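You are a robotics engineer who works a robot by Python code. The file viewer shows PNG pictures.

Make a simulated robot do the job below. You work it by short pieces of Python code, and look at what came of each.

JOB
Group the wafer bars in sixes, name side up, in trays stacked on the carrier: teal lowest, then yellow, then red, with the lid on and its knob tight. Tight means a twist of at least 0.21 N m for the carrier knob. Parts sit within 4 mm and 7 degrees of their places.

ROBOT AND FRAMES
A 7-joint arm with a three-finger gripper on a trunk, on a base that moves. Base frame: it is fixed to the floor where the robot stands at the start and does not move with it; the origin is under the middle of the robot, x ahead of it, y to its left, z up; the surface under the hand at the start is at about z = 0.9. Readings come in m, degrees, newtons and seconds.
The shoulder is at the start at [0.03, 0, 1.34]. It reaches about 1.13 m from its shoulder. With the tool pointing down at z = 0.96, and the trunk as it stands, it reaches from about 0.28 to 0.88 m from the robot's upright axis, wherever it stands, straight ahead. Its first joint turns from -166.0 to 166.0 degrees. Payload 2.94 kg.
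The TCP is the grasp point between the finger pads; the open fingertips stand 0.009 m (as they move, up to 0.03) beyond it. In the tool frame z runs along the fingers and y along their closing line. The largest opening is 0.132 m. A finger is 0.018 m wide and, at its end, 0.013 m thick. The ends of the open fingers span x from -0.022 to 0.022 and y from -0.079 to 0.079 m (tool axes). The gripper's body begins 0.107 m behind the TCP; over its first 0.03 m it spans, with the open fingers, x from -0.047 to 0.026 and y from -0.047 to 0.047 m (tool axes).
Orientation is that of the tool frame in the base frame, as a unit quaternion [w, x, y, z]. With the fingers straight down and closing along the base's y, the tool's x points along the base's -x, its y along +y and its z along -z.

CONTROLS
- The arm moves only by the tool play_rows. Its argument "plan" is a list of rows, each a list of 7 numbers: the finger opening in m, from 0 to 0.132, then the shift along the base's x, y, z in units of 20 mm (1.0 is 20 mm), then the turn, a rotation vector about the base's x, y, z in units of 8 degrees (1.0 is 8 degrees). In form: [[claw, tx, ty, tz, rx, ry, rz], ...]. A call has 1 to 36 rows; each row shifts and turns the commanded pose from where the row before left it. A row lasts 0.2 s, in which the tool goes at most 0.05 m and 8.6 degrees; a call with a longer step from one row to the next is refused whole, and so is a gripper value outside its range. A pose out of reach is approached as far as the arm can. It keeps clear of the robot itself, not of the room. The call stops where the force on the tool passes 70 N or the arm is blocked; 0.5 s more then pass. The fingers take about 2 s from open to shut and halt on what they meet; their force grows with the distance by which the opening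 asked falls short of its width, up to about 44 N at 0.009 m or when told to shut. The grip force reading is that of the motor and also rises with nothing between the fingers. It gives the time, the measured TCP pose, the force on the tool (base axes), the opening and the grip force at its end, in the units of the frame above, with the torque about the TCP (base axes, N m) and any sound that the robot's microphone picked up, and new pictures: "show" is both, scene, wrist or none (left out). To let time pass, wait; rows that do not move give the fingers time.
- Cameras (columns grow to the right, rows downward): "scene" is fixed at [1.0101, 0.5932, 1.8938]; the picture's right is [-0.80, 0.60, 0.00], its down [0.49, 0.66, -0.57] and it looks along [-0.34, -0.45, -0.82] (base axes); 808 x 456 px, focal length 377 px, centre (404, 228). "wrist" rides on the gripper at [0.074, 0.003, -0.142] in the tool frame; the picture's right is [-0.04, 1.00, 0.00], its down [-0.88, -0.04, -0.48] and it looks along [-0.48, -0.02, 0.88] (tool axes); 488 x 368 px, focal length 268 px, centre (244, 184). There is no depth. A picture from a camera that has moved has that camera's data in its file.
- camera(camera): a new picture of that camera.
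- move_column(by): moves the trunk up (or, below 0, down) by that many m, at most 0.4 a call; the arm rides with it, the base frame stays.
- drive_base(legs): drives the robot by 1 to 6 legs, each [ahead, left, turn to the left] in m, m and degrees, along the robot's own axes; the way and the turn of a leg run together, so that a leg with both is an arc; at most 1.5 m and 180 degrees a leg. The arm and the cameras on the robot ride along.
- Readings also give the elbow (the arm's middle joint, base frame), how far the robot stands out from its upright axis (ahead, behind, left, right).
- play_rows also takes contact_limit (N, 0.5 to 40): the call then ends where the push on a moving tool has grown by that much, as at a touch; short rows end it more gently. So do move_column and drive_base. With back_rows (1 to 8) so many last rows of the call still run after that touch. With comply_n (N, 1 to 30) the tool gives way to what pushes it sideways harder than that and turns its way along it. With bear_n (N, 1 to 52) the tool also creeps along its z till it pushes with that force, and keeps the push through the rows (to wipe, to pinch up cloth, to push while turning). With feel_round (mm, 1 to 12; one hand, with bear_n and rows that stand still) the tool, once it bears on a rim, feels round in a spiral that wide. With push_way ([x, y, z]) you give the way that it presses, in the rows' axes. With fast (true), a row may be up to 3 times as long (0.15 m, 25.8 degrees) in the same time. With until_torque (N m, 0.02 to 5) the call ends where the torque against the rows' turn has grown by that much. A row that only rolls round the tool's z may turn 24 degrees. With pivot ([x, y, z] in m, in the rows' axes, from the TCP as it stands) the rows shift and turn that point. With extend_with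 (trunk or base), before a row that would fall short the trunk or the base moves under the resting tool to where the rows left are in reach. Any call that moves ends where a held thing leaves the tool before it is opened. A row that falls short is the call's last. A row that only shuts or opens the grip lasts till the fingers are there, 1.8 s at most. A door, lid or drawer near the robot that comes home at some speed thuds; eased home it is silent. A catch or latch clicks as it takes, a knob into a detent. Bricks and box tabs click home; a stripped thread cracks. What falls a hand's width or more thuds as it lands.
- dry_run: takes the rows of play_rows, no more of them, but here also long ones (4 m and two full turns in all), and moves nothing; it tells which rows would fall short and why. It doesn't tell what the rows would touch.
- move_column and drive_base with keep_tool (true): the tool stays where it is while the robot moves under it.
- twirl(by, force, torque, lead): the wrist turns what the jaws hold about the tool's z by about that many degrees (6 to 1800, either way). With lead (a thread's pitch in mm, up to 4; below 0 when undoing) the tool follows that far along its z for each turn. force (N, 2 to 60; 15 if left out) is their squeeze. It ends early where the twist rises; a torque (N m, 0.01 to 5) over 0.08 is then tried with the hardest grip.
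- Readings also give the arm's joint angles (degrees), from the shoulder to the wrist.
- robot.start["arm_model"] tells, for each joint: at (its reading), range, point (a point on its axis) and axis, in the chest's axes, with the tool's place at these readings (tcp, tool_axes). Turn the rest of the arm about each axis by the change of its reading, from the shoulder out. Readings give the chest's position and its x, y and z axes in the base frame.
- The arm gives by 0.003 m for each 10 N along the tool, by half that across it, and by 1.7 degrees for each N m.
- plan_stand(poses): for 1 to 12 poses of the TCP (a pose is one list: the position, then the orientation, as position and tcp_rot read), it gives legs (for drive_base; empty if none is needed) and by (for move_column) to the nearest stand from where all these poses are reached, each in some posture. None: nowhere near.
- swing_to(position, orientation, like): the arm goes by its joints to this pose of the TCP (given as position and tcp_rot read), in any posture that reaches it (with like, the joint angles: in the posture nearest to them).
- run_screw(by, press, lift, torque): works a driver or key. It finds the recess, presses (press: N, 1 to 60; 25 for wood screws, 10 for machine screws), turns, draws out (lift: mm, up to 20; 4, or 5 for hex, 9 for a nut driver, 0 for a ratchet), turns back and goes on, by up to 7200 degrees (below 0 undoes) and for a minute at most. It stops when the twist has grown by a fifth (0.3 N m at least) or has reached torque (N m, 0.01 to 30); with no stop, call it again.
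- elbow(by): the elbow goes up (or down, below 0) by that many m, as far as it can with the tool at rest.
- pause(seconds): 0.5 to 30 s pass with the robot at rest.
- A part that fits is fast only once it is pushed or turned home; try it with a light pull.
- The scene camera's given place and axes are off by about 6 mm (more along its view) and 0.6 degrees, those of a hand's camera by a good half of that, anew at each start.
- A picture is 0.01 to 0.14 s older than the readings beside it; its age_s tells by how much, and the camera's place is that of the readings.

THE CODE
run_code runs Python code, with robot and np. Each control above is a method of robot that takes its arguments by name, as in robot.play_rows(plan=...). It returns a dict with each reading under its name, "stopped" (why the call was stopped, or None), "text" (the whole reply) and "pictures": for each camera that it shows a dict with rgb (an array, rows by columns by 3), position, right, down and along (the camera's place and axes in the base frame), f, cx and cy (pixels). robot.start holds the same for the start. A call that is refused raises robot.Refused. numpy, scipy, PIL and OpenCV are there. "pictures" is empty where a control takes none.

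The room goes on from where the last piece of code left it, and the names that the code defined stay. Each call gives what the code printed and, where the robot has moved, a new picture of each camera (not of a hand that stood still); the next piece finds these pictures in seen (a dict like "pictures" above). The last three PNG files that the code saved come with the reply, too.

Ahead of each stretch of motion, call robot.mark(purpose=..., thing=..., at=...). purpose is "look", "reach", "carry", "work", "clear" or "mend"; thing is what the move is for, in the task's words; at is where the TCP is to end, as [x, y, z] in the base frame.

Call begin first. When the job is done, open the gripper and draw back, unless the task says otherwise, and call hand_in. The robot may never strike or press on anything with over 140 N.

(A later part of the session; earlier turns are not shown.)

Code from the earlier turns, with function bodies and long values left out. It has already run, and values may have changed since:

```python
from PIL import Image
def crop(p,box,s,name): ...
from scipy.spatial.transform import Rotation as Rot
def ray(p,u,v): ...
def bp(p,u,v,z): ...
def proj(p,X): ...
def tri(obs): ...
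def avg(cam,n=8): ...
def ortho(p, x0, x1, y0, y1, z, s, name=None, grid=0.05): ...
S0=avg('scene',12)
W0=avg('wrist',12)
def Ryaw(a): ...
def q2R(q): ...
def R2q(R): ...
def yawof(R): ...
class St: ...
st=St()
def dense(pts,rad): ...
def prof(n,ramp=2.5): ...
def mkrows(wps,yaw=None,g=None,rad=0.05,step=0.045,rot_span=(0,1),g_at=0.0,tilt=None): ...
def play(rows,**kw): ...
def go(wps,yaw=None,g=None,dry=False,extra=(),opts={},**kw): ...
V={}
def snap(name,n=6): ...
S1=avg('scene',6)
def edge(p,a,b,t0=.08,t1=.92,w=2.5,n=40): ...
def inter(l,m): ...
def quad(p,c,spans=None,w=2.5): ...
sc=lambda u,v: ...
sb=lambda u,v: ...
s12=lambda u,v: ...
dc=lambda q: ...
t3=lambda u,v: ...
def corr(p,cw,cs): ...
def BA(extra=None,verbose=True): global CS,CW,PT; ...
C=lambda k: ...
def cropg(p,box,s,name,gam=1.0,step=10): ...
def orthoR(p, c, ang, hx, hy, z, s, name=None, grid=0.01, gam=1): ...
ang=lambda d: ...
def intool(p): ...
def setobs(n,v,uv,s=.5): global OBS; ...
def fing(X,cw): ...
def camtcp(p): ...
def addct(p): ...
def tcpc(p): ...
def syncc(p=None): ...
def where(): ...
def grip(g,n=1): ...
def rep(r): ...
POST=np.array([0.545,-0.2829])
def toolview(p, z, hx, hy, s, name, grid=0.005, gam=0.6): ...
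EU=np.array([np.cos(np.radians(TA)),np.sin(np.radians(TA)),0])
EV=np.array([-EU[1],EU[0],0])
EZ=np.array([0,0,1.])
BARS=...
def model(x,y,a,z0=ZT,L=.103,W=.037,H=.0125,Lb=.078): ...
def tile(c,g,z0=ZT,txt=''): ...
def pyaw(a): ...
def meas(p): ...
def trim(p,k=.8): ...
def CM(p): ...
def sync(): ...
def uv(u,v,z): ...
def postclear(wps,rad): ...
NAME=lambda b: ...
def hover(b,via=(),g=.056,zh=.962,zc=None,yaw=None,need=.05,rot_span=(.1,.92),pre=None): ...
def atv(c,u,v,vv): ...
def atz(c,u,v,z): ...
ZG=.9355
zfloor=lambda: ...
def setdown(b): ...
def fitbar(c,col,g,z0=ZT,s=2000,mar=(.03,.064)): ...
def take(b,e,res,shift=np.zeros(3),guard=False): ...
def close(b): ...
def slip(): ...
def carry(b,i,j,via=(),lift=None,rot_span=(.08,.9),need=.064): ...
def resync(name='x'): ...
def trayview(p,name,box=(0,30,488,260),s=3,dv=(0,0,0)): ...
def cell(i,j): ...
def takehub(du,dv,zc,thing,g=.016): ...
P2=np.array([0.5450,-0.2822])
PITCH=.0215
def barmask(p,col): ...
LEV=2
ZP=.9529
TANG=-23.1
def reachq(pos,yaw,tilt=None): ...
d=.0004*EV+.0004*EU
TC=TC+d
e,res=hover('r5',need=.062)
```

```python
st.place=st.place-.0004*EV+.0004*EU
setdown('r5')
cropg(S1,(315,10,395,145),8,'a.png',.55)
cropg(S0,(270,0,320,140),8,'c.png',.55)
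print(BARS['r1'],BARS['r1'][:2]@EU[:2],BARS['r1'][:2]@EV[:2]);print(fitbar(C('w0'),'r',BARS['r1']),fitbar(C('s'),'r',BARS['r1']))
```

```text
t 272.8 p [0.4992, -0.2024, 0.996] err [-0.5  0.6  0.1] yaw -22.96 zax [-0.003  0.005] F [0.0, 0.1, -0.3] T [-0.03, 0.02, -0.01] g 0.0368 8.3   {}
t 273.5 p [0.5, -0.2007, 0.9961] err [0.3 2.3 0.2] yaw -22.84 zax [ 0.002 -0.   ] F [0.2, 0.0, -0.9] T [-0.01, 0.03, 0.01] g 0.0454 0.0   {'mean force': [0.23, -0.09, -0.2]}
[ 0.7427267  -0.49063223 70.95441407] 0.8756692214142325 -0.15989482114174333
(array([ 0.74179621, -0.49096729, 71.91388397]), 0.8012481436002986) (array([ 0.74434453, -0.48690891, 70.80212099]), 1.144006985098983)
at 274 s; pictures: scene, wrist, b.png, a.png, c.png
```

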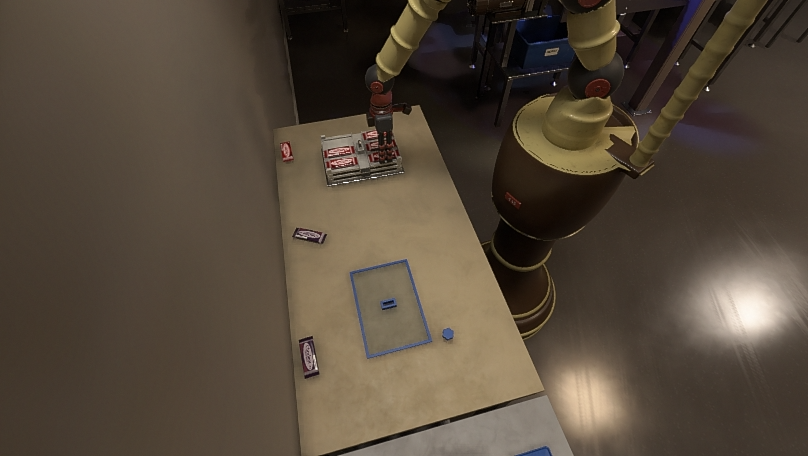

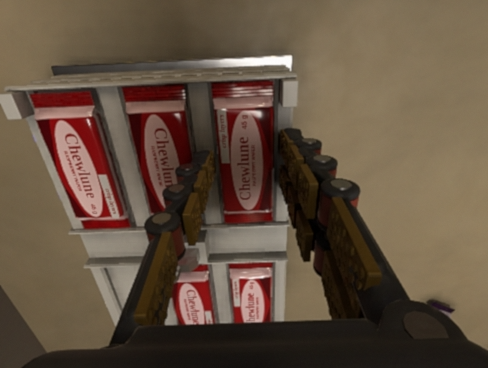

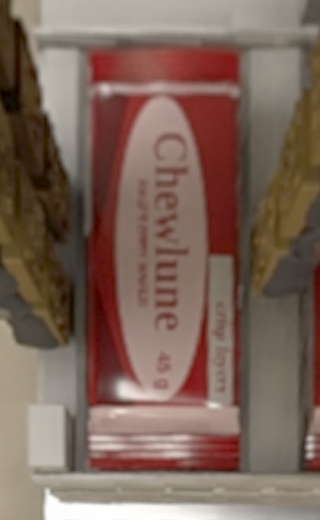

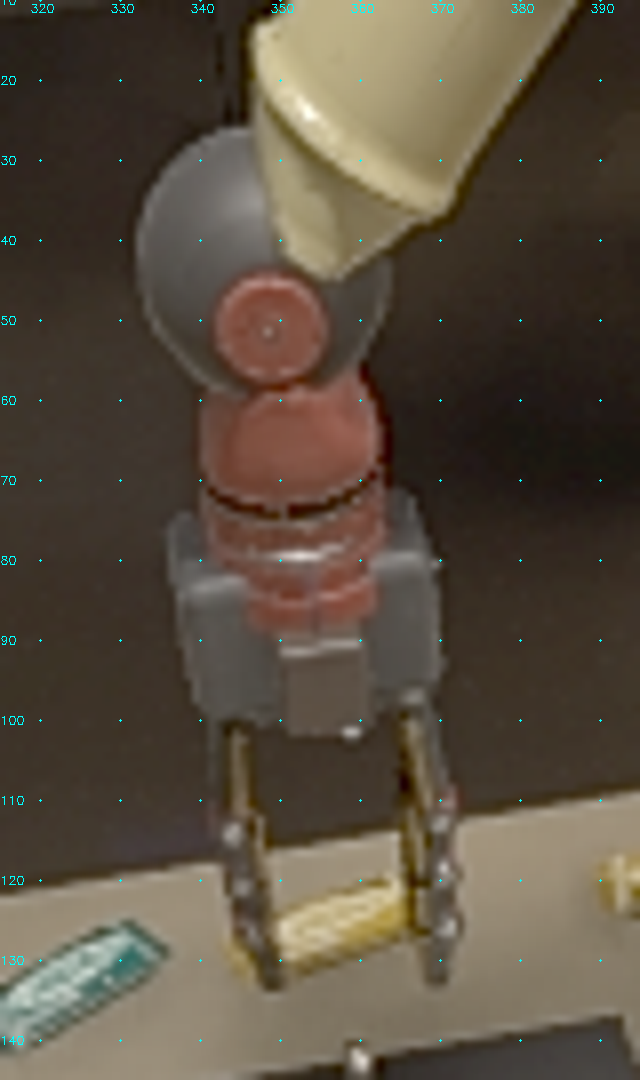

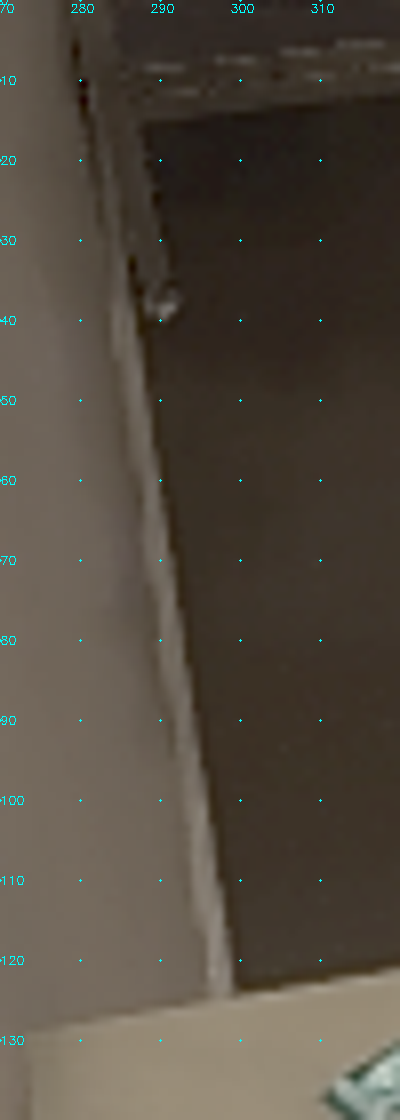

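```python
def plane(c,a,b,w=1.5):
    l,r=edge(c,a,b,w=w);pa=np.array(a)-l[:2]*(l@[*a,1]);pb=np.array(b)-l[:2]*(l@[*b,1]);n=np.cross(ray(c,*pa),ray(c,*pb));n/=np.linalg.norm(n);return n,n@c['position'],r.std()
cropg(W0,(0,55,170,140),8,'a.png',.55)
for nm,a0,b0,as_,bs in(('bottom',(0,69),(158,123),(289.5,60),(299.3,122)),('top back',(0,78),(156,130),(287.5,62),(296,123))):
    n1,d1,s1=plane(C('w0'),a0,b0,2.5);n2,d2,s2=plane(C('s'),as_,bs)
    for vv in(-.6,-.9):
        X=np.linalg.solve([n1,n2,EV],[d1,d2,vv]);print(nm,vv,round(X@EU,3),round(X[2],3),round(s1,2),round(s2,2),'z=0/.08:',[round(np.linalg.solve([n,EZ,EV],[d,z,vv])@EU,3) for n,d in((n1,d1),(n2,d2)) for z in(0,.08)])
print('front edge',[np.round([bp(C('s'),*px,.899)@EU,bp(C('s'),*px,.899)@EV],3) for px in((419.5,105.5),(543,391))],'far',[np.round([bp(C('w0'),*px,.899)@EU,bp(C('w0'),*px,.899)@EV],3) for px in((133,259.5),(350,315))])
B=np.array(st.r['robot x, y, heading'][:2])
for rr in(.86,.87,.88,.89,.9):print(rr,reachq([*(B+rr*np.array([1,0])),ZG],-23)[:160])
BARS['r1']=np.array([.7423,-.4905,71.5])
poses=[[*BARS['r1'][:2],ZG,*R2q(Ryaw(71.5))],[.792,.233,.94,*R2q(Ryaw(-22))],[.722,.398,.94,*R2q(Ryaw(0))]]
print(robot.plan_stand(poses=[[float(x) for x in p] for p in poses])['text'])
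```

```text
bottom -0.6 0.922 -0.018 0.09 0.15 z=0/.08: [np.float64(0.915), np.float64(0.886), np.float64(0.92), np.float64(0.911)]
bottom -0.9 0.925 -0.015 0.09 0.15 z=0/.08: [np.float64(0.919), np.float64(0.89), np.float64(0.923), np.float64(0.914)]
top back -0.6 0.917 0.131 0.24 0.35 z=0/.08: [np.float64(0.969), np.float64(0.937), np.float64(0.931), np.float64(0.922)]
top back -0.9 0.924 0.121 0.24 0.35 z=0/.08: [np.float64(0.972), np.float64(0.94), np.float64(0.937), np.float64(0.928)]
front edge [array([ 0.323, -0.308]), array([0.315, 0.837])] far [array([ 0.918, -0.308]), array([0.915, 0.251])]
0.86 every row is in reach
0.87 every row is in reach
0.88 every row is in reach
0.89 every row is in reach
0.9 would fall short: row 1 (row 1: the arm is stretched; short by 0.013 m and 0.0 degrees; the last pose is in reach with the trunk moved by -0.1 m; with extend_wi
legs: [[0.15, -0.225, 0.0]]
by: 0.1
at 274 s; pictures: scene, wrist, a.png
```

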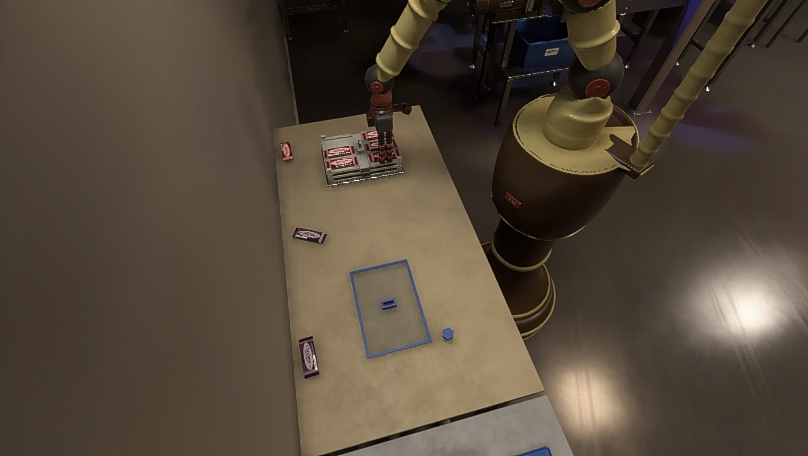

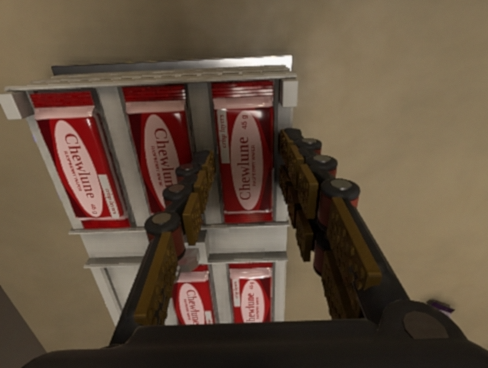

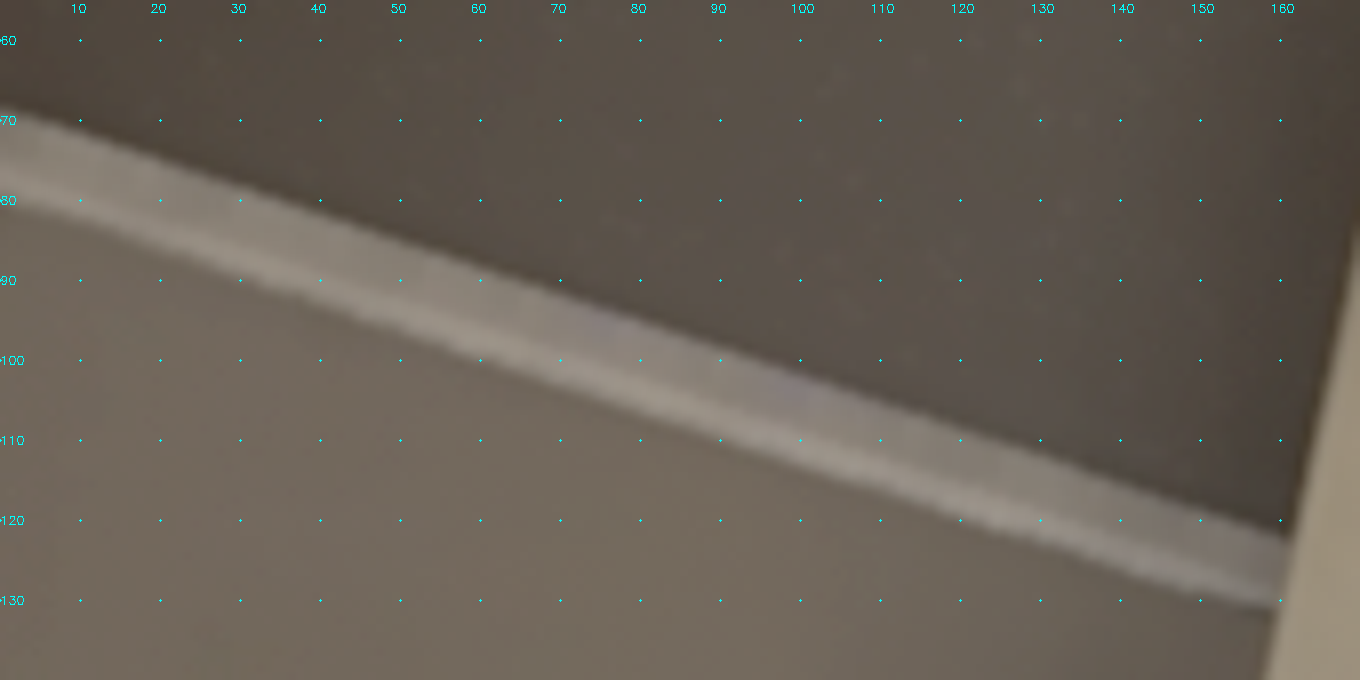

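```python
go([[*st.p[:2],1.045]],step=.025)
robot.mark(purpose='reach',thing='red wafer bar',at=[*BARS['r1'][:2],ZG])
r=robot.drive_base(legs=[[-0.096,-0.264,0]]);st.r=r;print(r['stopped'],r['robot x, y, heading'],r['position'])
p=resync('afterdrive2')
for tl in([2,0,0],[-2,0,0]):print(tl,(Ryaw(71.5)@Rot.from_rotvec(np.radians(tl)).as_matrix())[:,2]@EU,reachq([*BARS['r1'][:2],ZG],71.5,tl))
print(reachq([.792,.233,.937],-22),reachq([.722,.398,.937],0))
crop(avg('scene',6),(305,110,425,200),10,'b.png')
```

```text
t 274.4 p [0.4995, -0.2027, 1.0435] err [-0.2  0.3 -1.5] yaw -22.84 zax [ 0.004 -0.001] F [0.0, -0.2, 0.5] T [0.01, -0.01, 0.02] g 0.0454 0.1   {}
None [-0.0148, -0.0598, 0.3] [0.4083, -0.4668, 1.0437]
[2, 0, 0] 0.034787081181806415 every row is in reach
[-2, 0, 0] -0.034787081181806415 every row is in reach
every row is in reach every row is in reach
at 277 s; pictures: scene, wrist, b.png
```

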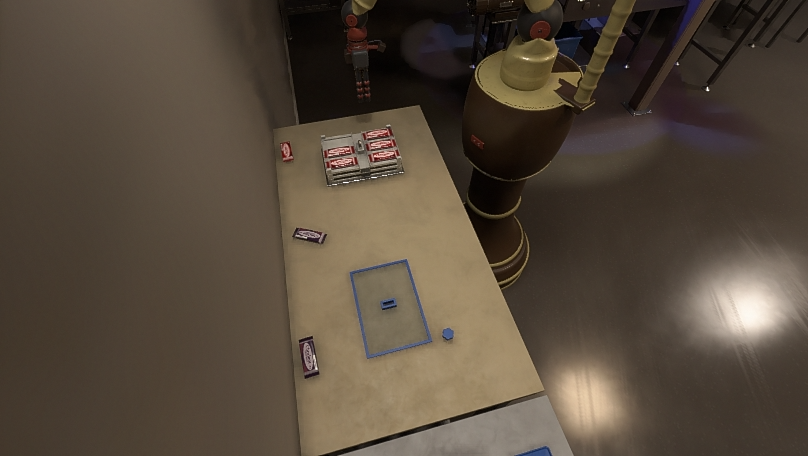

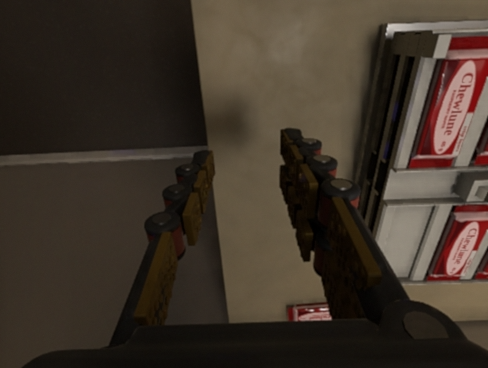

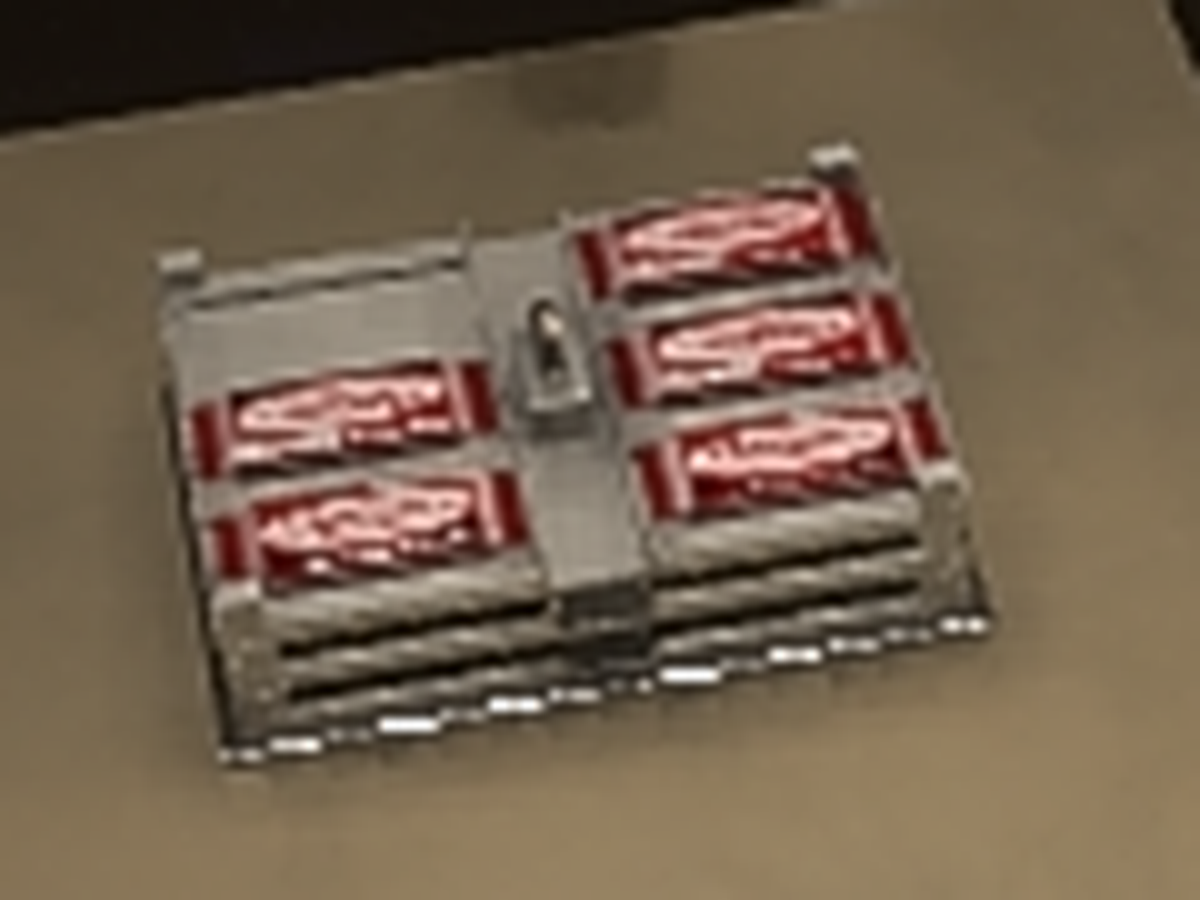

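```python
tg=np.array([*BARS['r1'][:2],.972])-.022*EU
go([.785*EU-.21*EV+1.022*EZ,tg],yaw=71.5,g=.046,tilt=[2,0,0],rad=.05,step=.04)
p=snap('g',4);e,res=fitbar(CM(p),'r',BARS['r1'],mar=(.024,.062));print(e,res,e[:2]@EU[:2]);Image.fromarray(tile(CM(p),e)).save('b.png')
cropg(avg('scene',6),(240,60,340,190),8,'a.png',.6)
```

```text
t 280.9 p [0.7215, -0.4807, 0.9729] err [-0.6  1.2  0.9] yaw 71.61 zax [ 0.033 -0.011] F [0.0, 0.1, 0.6] T [-0.03, 0.03, -0.04] g 0.0454 0.0   {}
[ 0.74276649 -0.48844475 71.1680924 ] 1.7912977131406813 0.8748475927791692
at 281 s; pictures: scene, wrist, b.png, a.png
```

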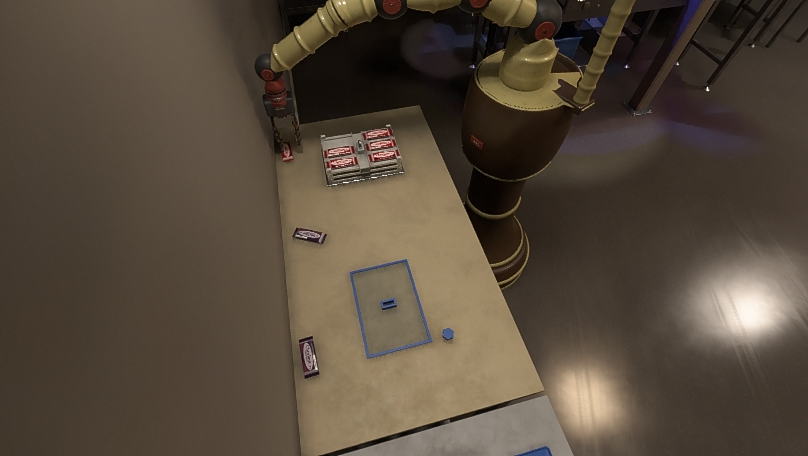

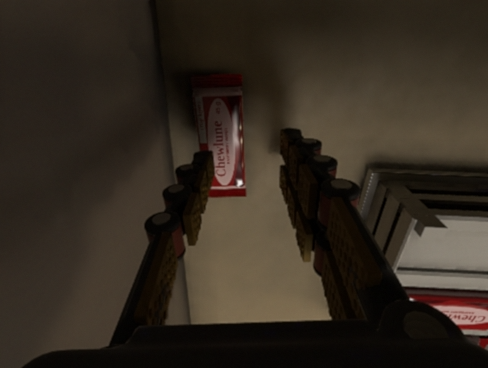

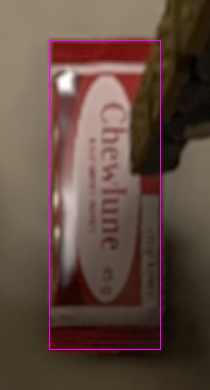

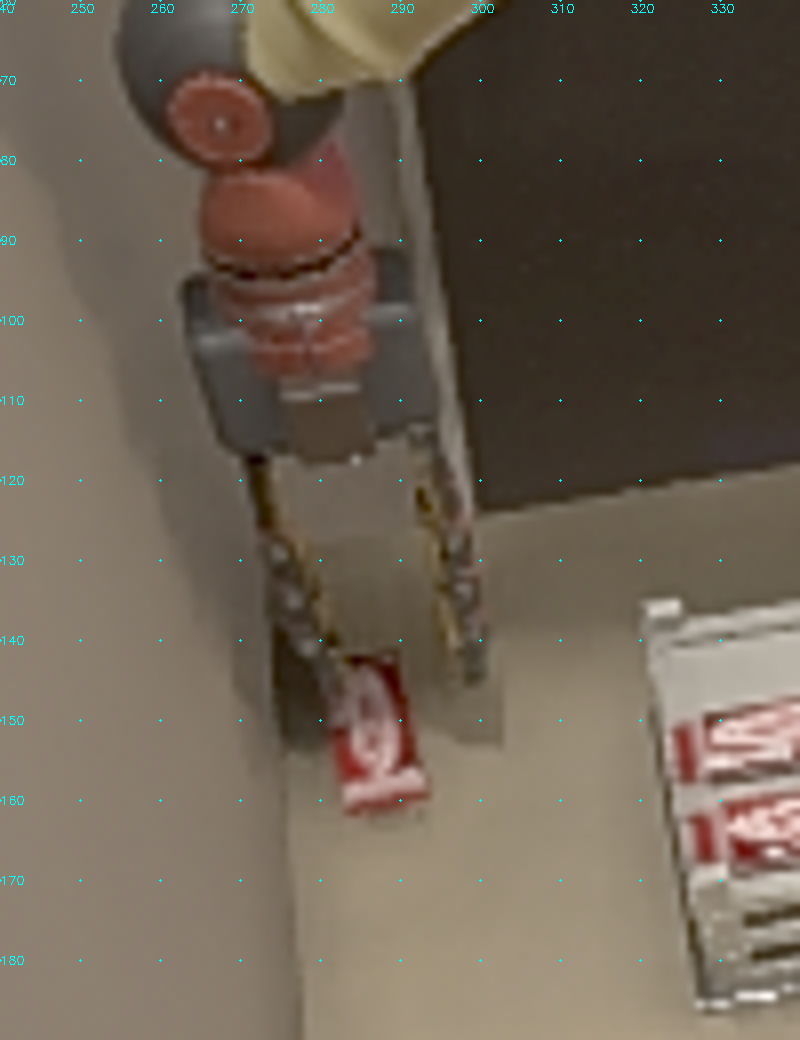

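```python
trim(V['g']);tg=np.array([*e[:2],0])-.0015*EU
r=go([tg+.955*EZ,tg+.9358*EZ],yaw=71.2,tilt=[2,0,0],rad=.007,step=.008,opts=dict(contact_limit=3))
assert not r['stopped']
close('r1')
```

```text
t 284.3 p [0.7412, -0.4891, 0.9361] err [-0.2 -1.2  0.3] yaw 71.19 zax [ 0.031 -0.009] F [0.2, 0.2, -0.5] T [0.0, 0.01, 0.02] g 0.0454 0.1   {}
t 285.1 p [0.741, -0.4873, 0.9354] err [-0.4  0.6 -0.4] yaw 71.03 zax [ 0.035 -0.012] F [-0.6, 0.7, 0.5] T [0.04, 0.0, -0.02] g 0.037 9.8   {'mean force': [0.36, 0.09, 0.12]}
held [ 1.00000e-04 -6.00000e-04  9.00121e+01] 0.27591827518011736 0.0361
at 285 s; pictures: scene, wrist
```

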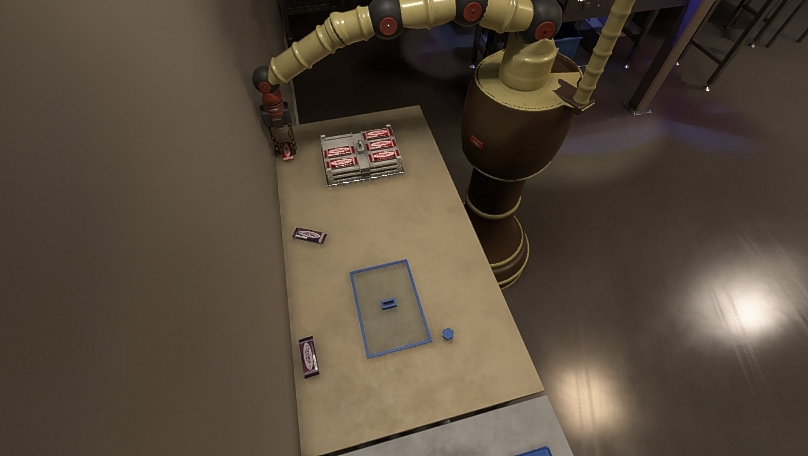

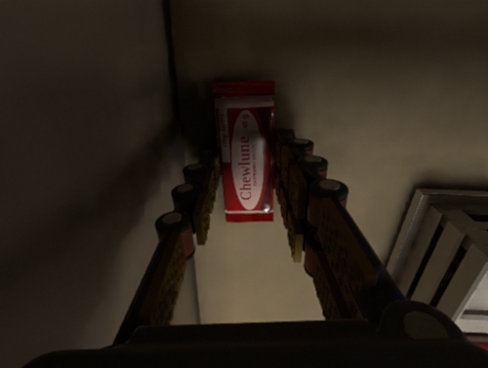

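```python
c=cell(1,-1)-Ryaw(TANG)@np.array([-st.off[1],0,0]);zp=ZP+PITCH*LEV;st.place=np.array([c[0],c[1],zp]);st.pyaw=TANG
robot.mark(purpose='carry',thing='red wafer bar',at=list(st.place))
go([st.p+.015*EZ-.002*EU,st.p-.04*EU+.1*EZ,st.place+.04*EZ,st.place+.014*EZ],yaw=TANG,rad=[.008,.03,.02],rot_span=(.24,.95),step=.04)
p=snap('p',3);trayview(p,'a.png');print(slip())
```

```text
t 290.1 p [0.5919, -0.3653, 1.0093] err [ 0.4 -1.  -0.6] yaw -23.18 zax [0.002 0.002] F [0.6, 0.5, -1.3] T [0.0, -0.01, 0.04] g 0.037 9.8   {}
[(0.0, 0.0, 0.84), (0.0, 0.0, 0.98)]
at 290 s; pictures: scene, wrist, a.png
```

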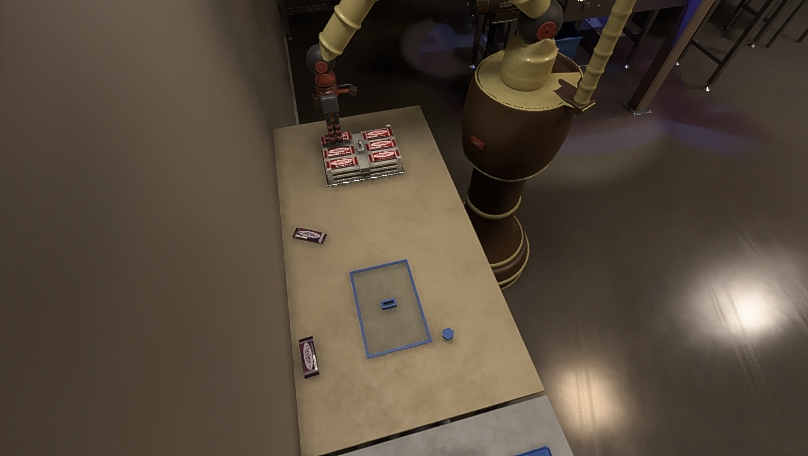

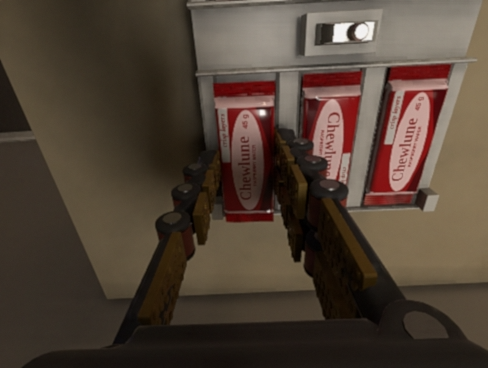

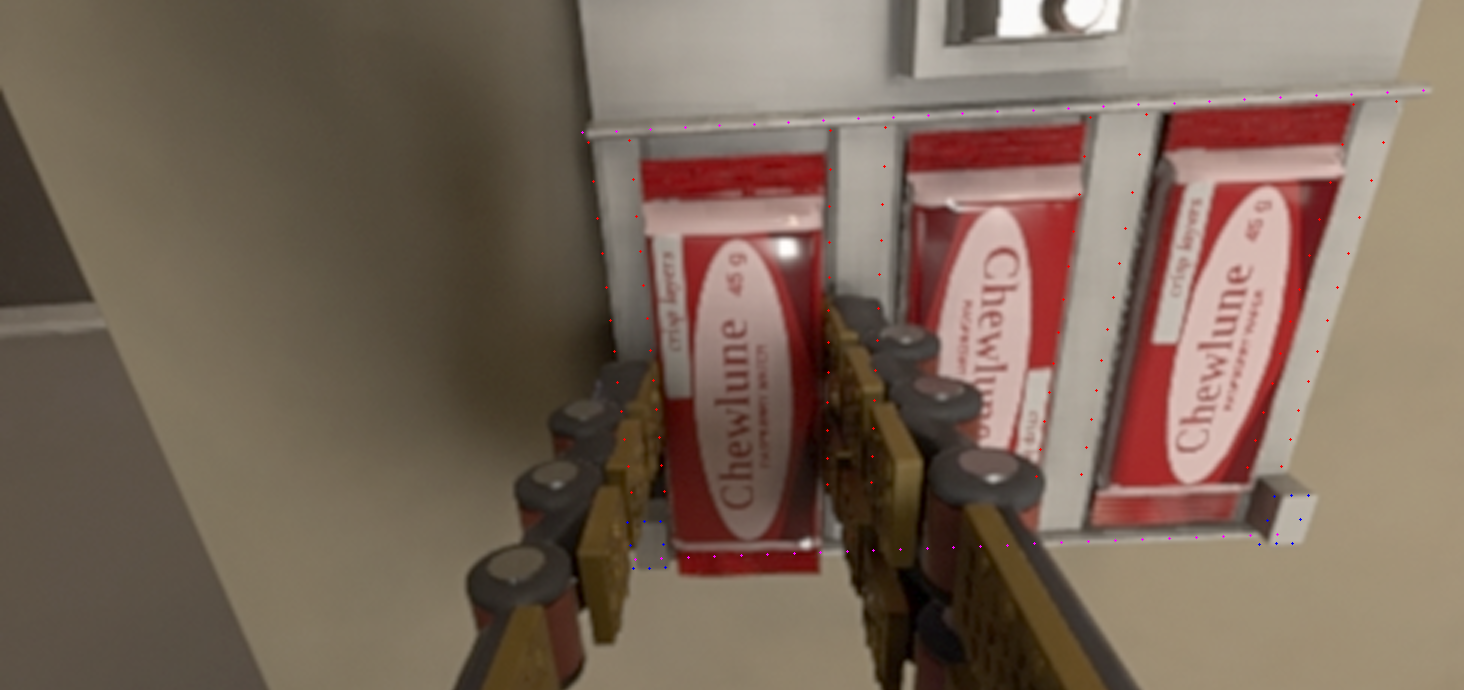

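```python
d=.0014*EV;TC=TC+d;st.place=st.place+d
setdown('r1')
S6=avg('scene',8)
ims=[orthoR(C(S6) if k=='s' else CM(V[k]),(.792,.233),-22.6,.04,.04,.9145,5000,None,.01,.7) for k in('s','y5g','w2')]
Image.fromarray(np.hstack(ims)).save('a.png')
K0=np.array([.722,.398,.915]);ims=[];KB={}
for k in('y6g','y6h','t6g','r4g','r4h','r5g','r5h','y5g'):
    u,v=proj(CM(V[k]),K0);print(k,u,v)
    if 30<u<458 and 30<v<320:
        u=int(u)-32;v=int(v)-32;cropg(V[k],(u,v,u+64,v+64),7,'t.png',.7);ims.append(np.array(Image.open('t.png')))
while len(ims)%3:ims.append(ims[0]*0)
Image.fromarray(np.vstack([np.hstack(ims[i:i+3]) for i in range(0,len(ims),3)])).save('c.png')
import os;os.remove('t.png')
```

```text
t 291.3 p [0.5926, -0.3615, 0.9963] err [0.6 1.5 0.4] yaw -23.18 zax [ 0.002 -0.   ] F [0.4, -0.3, 0.3] T [0.01, -0.01, 0.02] g 0.037 9.1   {}
t 292.0 p [0.5921, -0.3613, 0.9964] err [0.1 1.7 0.5] yaw -23.18 zax [0.    0.002] F [0.0, -0.3, -0.7] T [0.0, -0.03, -0.01] g 0.0456 0.0   {'mean force': [-0.2, 0.0, 0.08]}
y6g 257.1609801565763 268.0391454293104
y6h 257.05354293546566 291.1780823725472
t6g 326.93339744045613 -11.9750157780677
r4g 156.13153899259083 201.67282380695562
r4h 142.0264594121137 221.9360978757971
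r5g 72.27301873222598 185.11418497235763
r5h 49.458493609903684 201.15030048676817
y5g 382.344478734988 302.307548311442
at 292 s; pictures: scene, wrist, b.png, a.png, c.png
```

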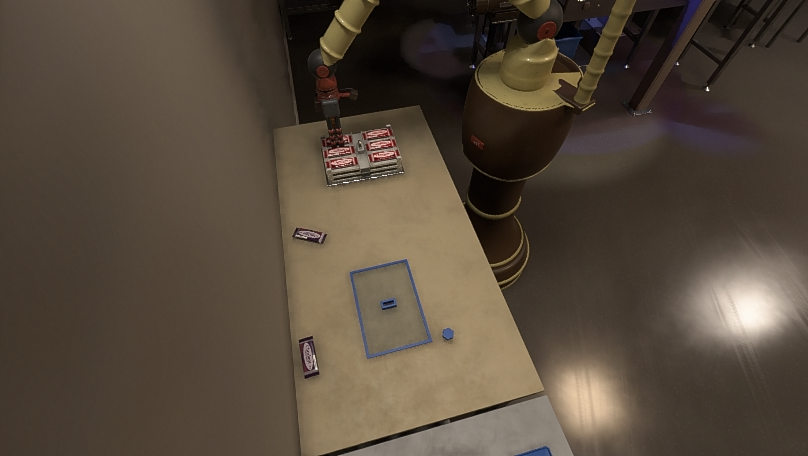

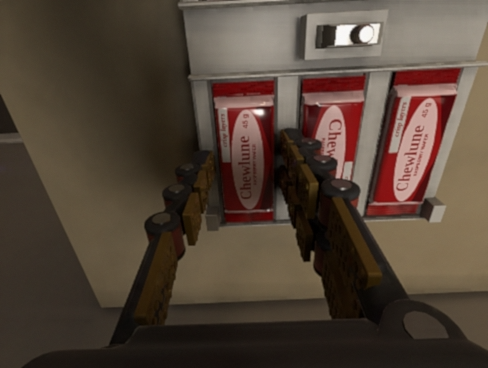

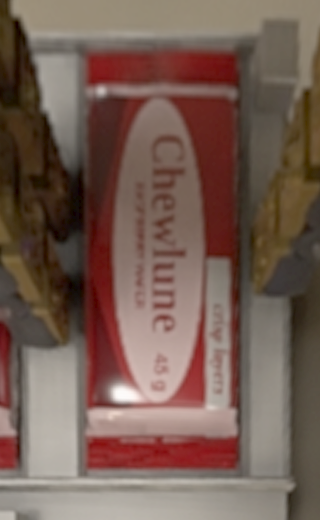

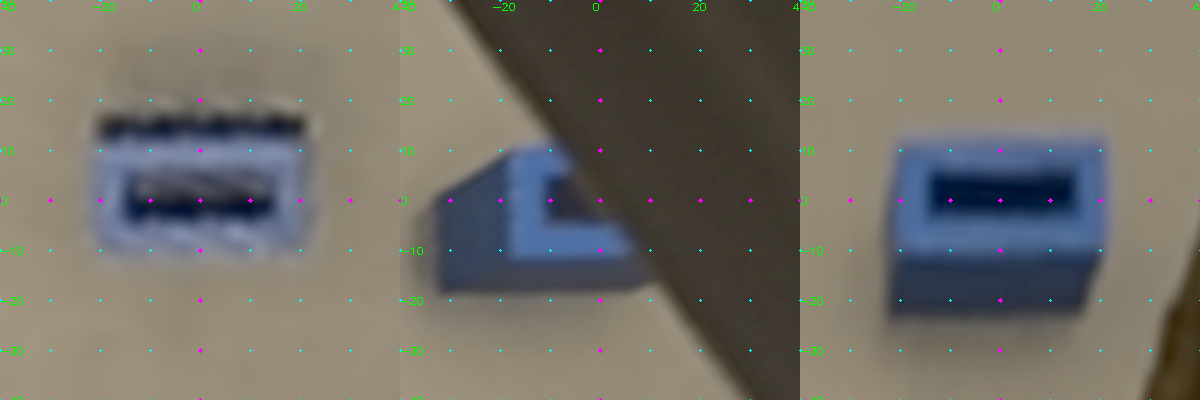

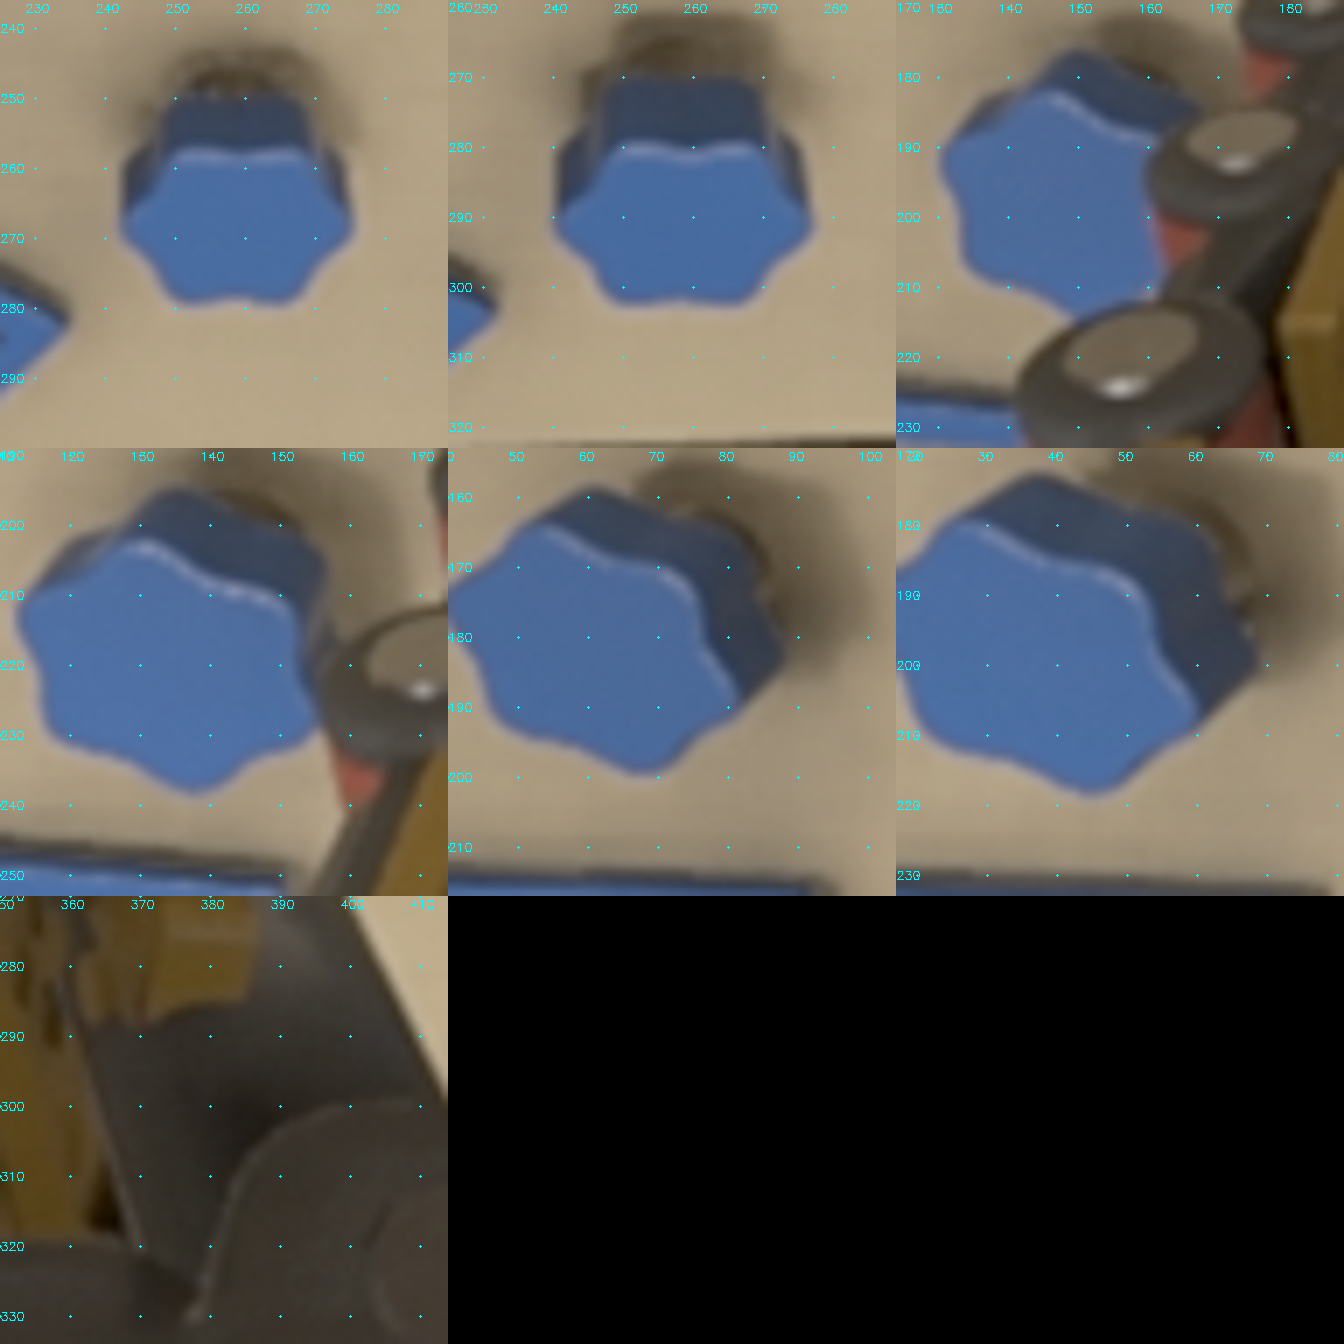

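```python
LH=np.array([.7922,.2335])
robot.mark(purpose='reach',thing='lid',at=[*LH,.94])
wps=[[*st.p[:2],1.03],uv(.072,.13,1.03),[*LH,.99],[*LH,.956]];rad=[.02,.06,.03];print(postclear(wps,rad))
go(wps,yaw=-22.6,g=.034,rad=rad,g_at=.08)
p=snap('g',4);print(meas(p)[0]);toolview(p,meas(p)[0][2]-.916,.04,.04,8000,'a.png');toolview(p,meas(p)[0][2]-.904,.14,.11,4000,'c.png',grid=.01)
S4=avg('scene',6);crop(S4,(305,110,425,200),10,'b.png')
```

```text
0.0696807104919323
t 296.2 p [0.7916, 0.2347, 0.9563] err [-0.6  1.2  0.3] yaw -22.73 zax [-0.001 -0.004] F [-0.4, -0.3, -0.7] T [0.01, 0.05, -0.02] g 0.0335 0.0   {}
[0.79227799 0.23403898 0.95601365]
at 296 s; pictures: scene, wrist, a.png, c.png, b.png
```

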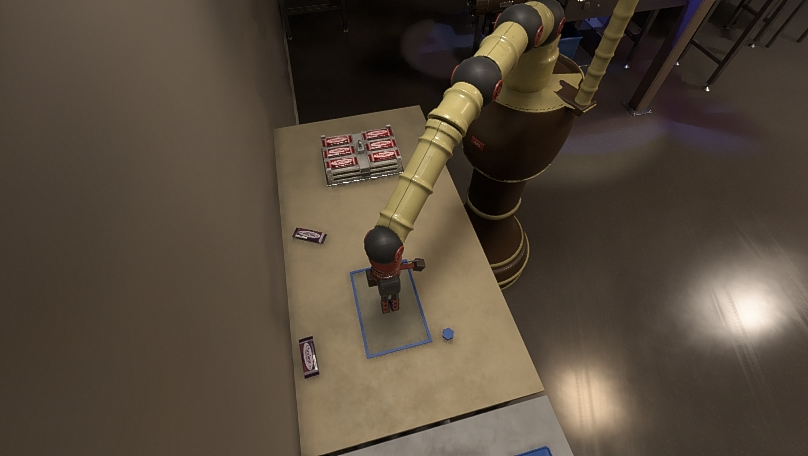

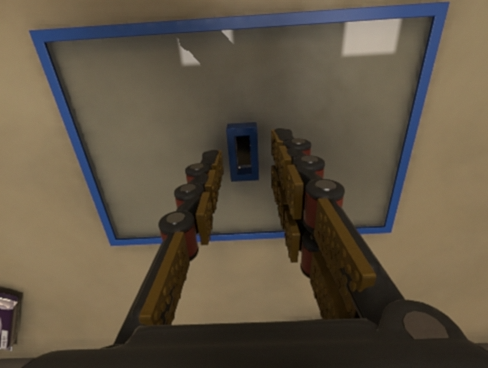

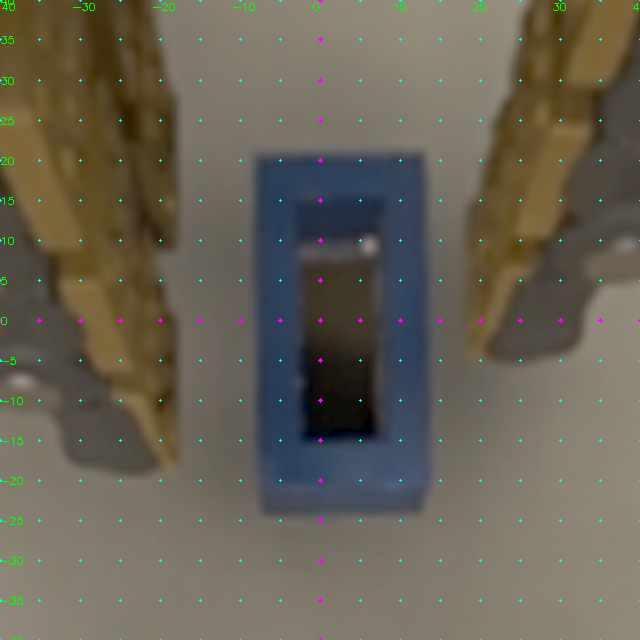

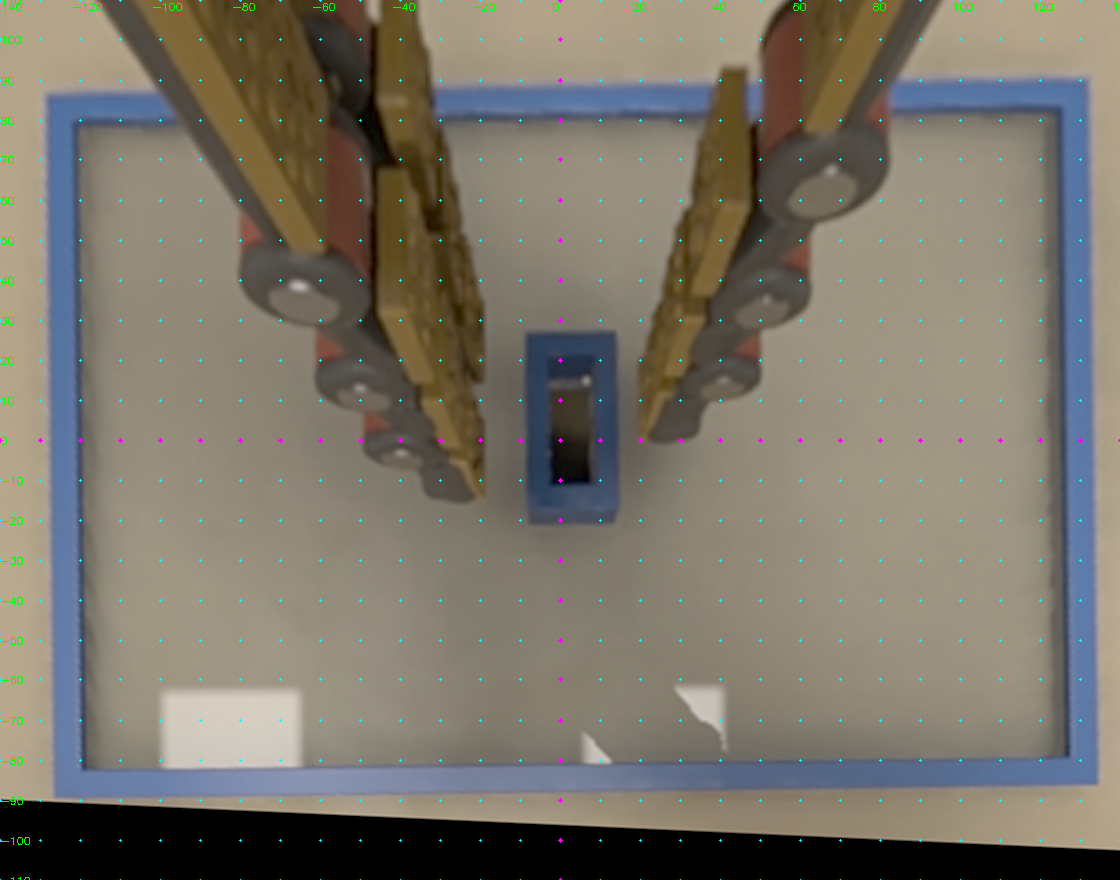

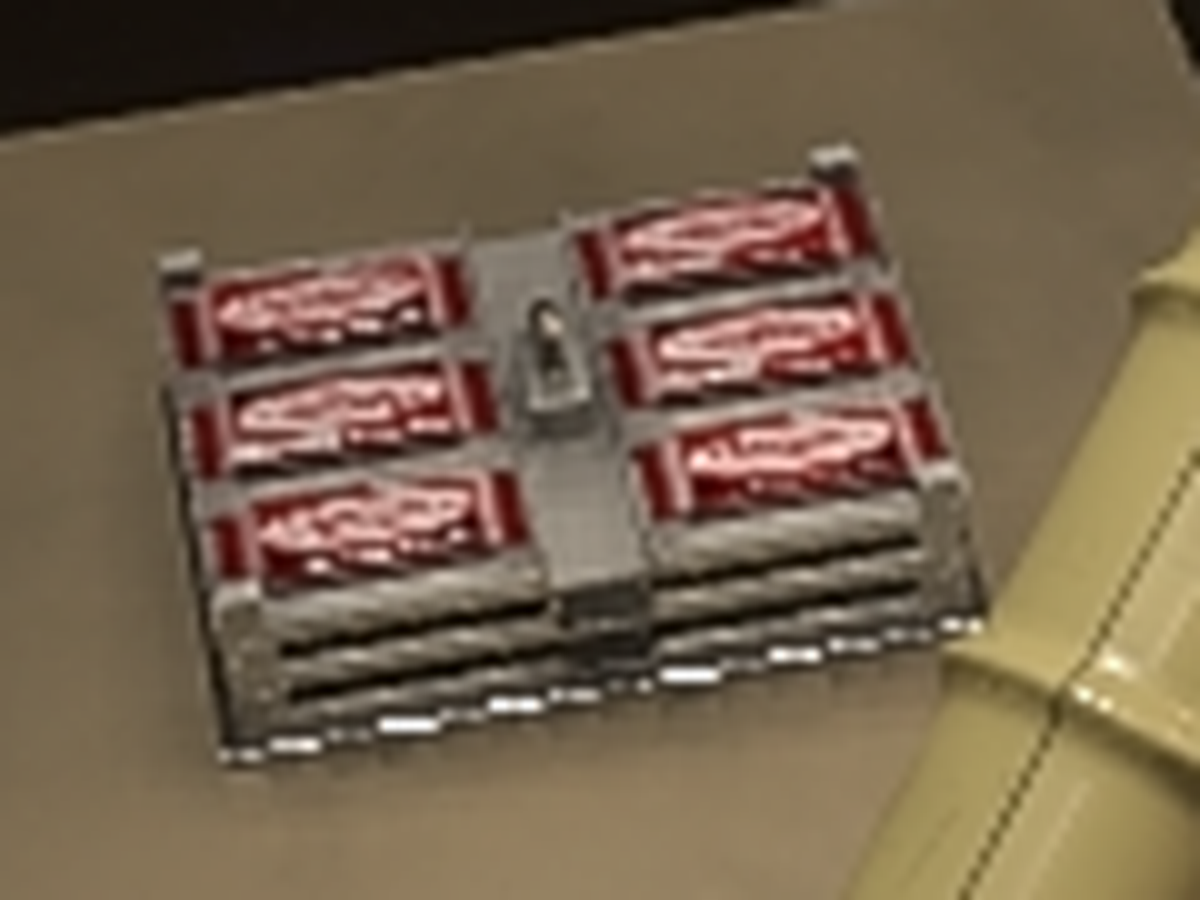

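```python
a=st.p+.0027*Ryaw(st.yaw)@[0,-1,0]+.0004*Ryaw(st.yaw)@[-1,0,0]
r=go([a-.005*EZ,[*a[:2],.9395]],yaw=st.yaw+.8,rad=.003,step=.006,opts=dict(contact_limit=3));assert r['position'][2]<.942
r=grip(.016);assert .020<r['grip_width']<.025 and r['grip_force']>15
p=snap('h',3);zl=meas(p)[0][2];print(zl)
robot.mark(purpose='carry',thing='lid',at=[*POST,1.014])
go([[*st.p[:2],1.0],uv(.01,.29,1.07),[*P2,1.07],[*P2,1.051]],yaw=66.9,rad=[.045,.06,.018],rot_span=(.05,.9),step=.04)
p=snap('p',4);print(meas(p)[0]);toolview(p,meas(p)[0][2]-1.003,.03,.04,10000,'a.png');toolview(p,zl-.915,.03,.04,10000,'b.png');toolview(p,zl-.904,.14,.11,4000,'c.png',grid=.01);
```

```text
t 297.7 p [0.7928, 0.2331, 0.9399] err [1.3 2.2 0.4] yaw -22.26 zax [-0.002 -0.002] F [0.6, -1.6, 0.0] T [-0.02, -0.01, -0.02] g 0.0335 0.1   {}
t 298.8 p [0.7923, 0.2327, 0.9395] err [0.8 1.8 0. ] yaw -21.68 zax [-0.003 -0.004] F [0.0, -1.0, 0.1] T [-0.05, -0.05, 0.02] g 0.0222 26.7   {'mean force': [-0.03, -0.12, -0.09]}
0.9395755233775771
t 303.1 p [0.5456, -0.2808, 1.0509] err [ 0.6  1.4 -0.1] yaw 67.00 zax [ 0.002 -0.003] F [-0.4, 0.9, -3.1] T [-0.03, 0.01, -0.02] g 0.0222 26.9   {}
[ 0.54549333 -0.28120801  1.05116308]
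at 303 s; pictures: scene, wrist, a.png, b.png, c.png
```

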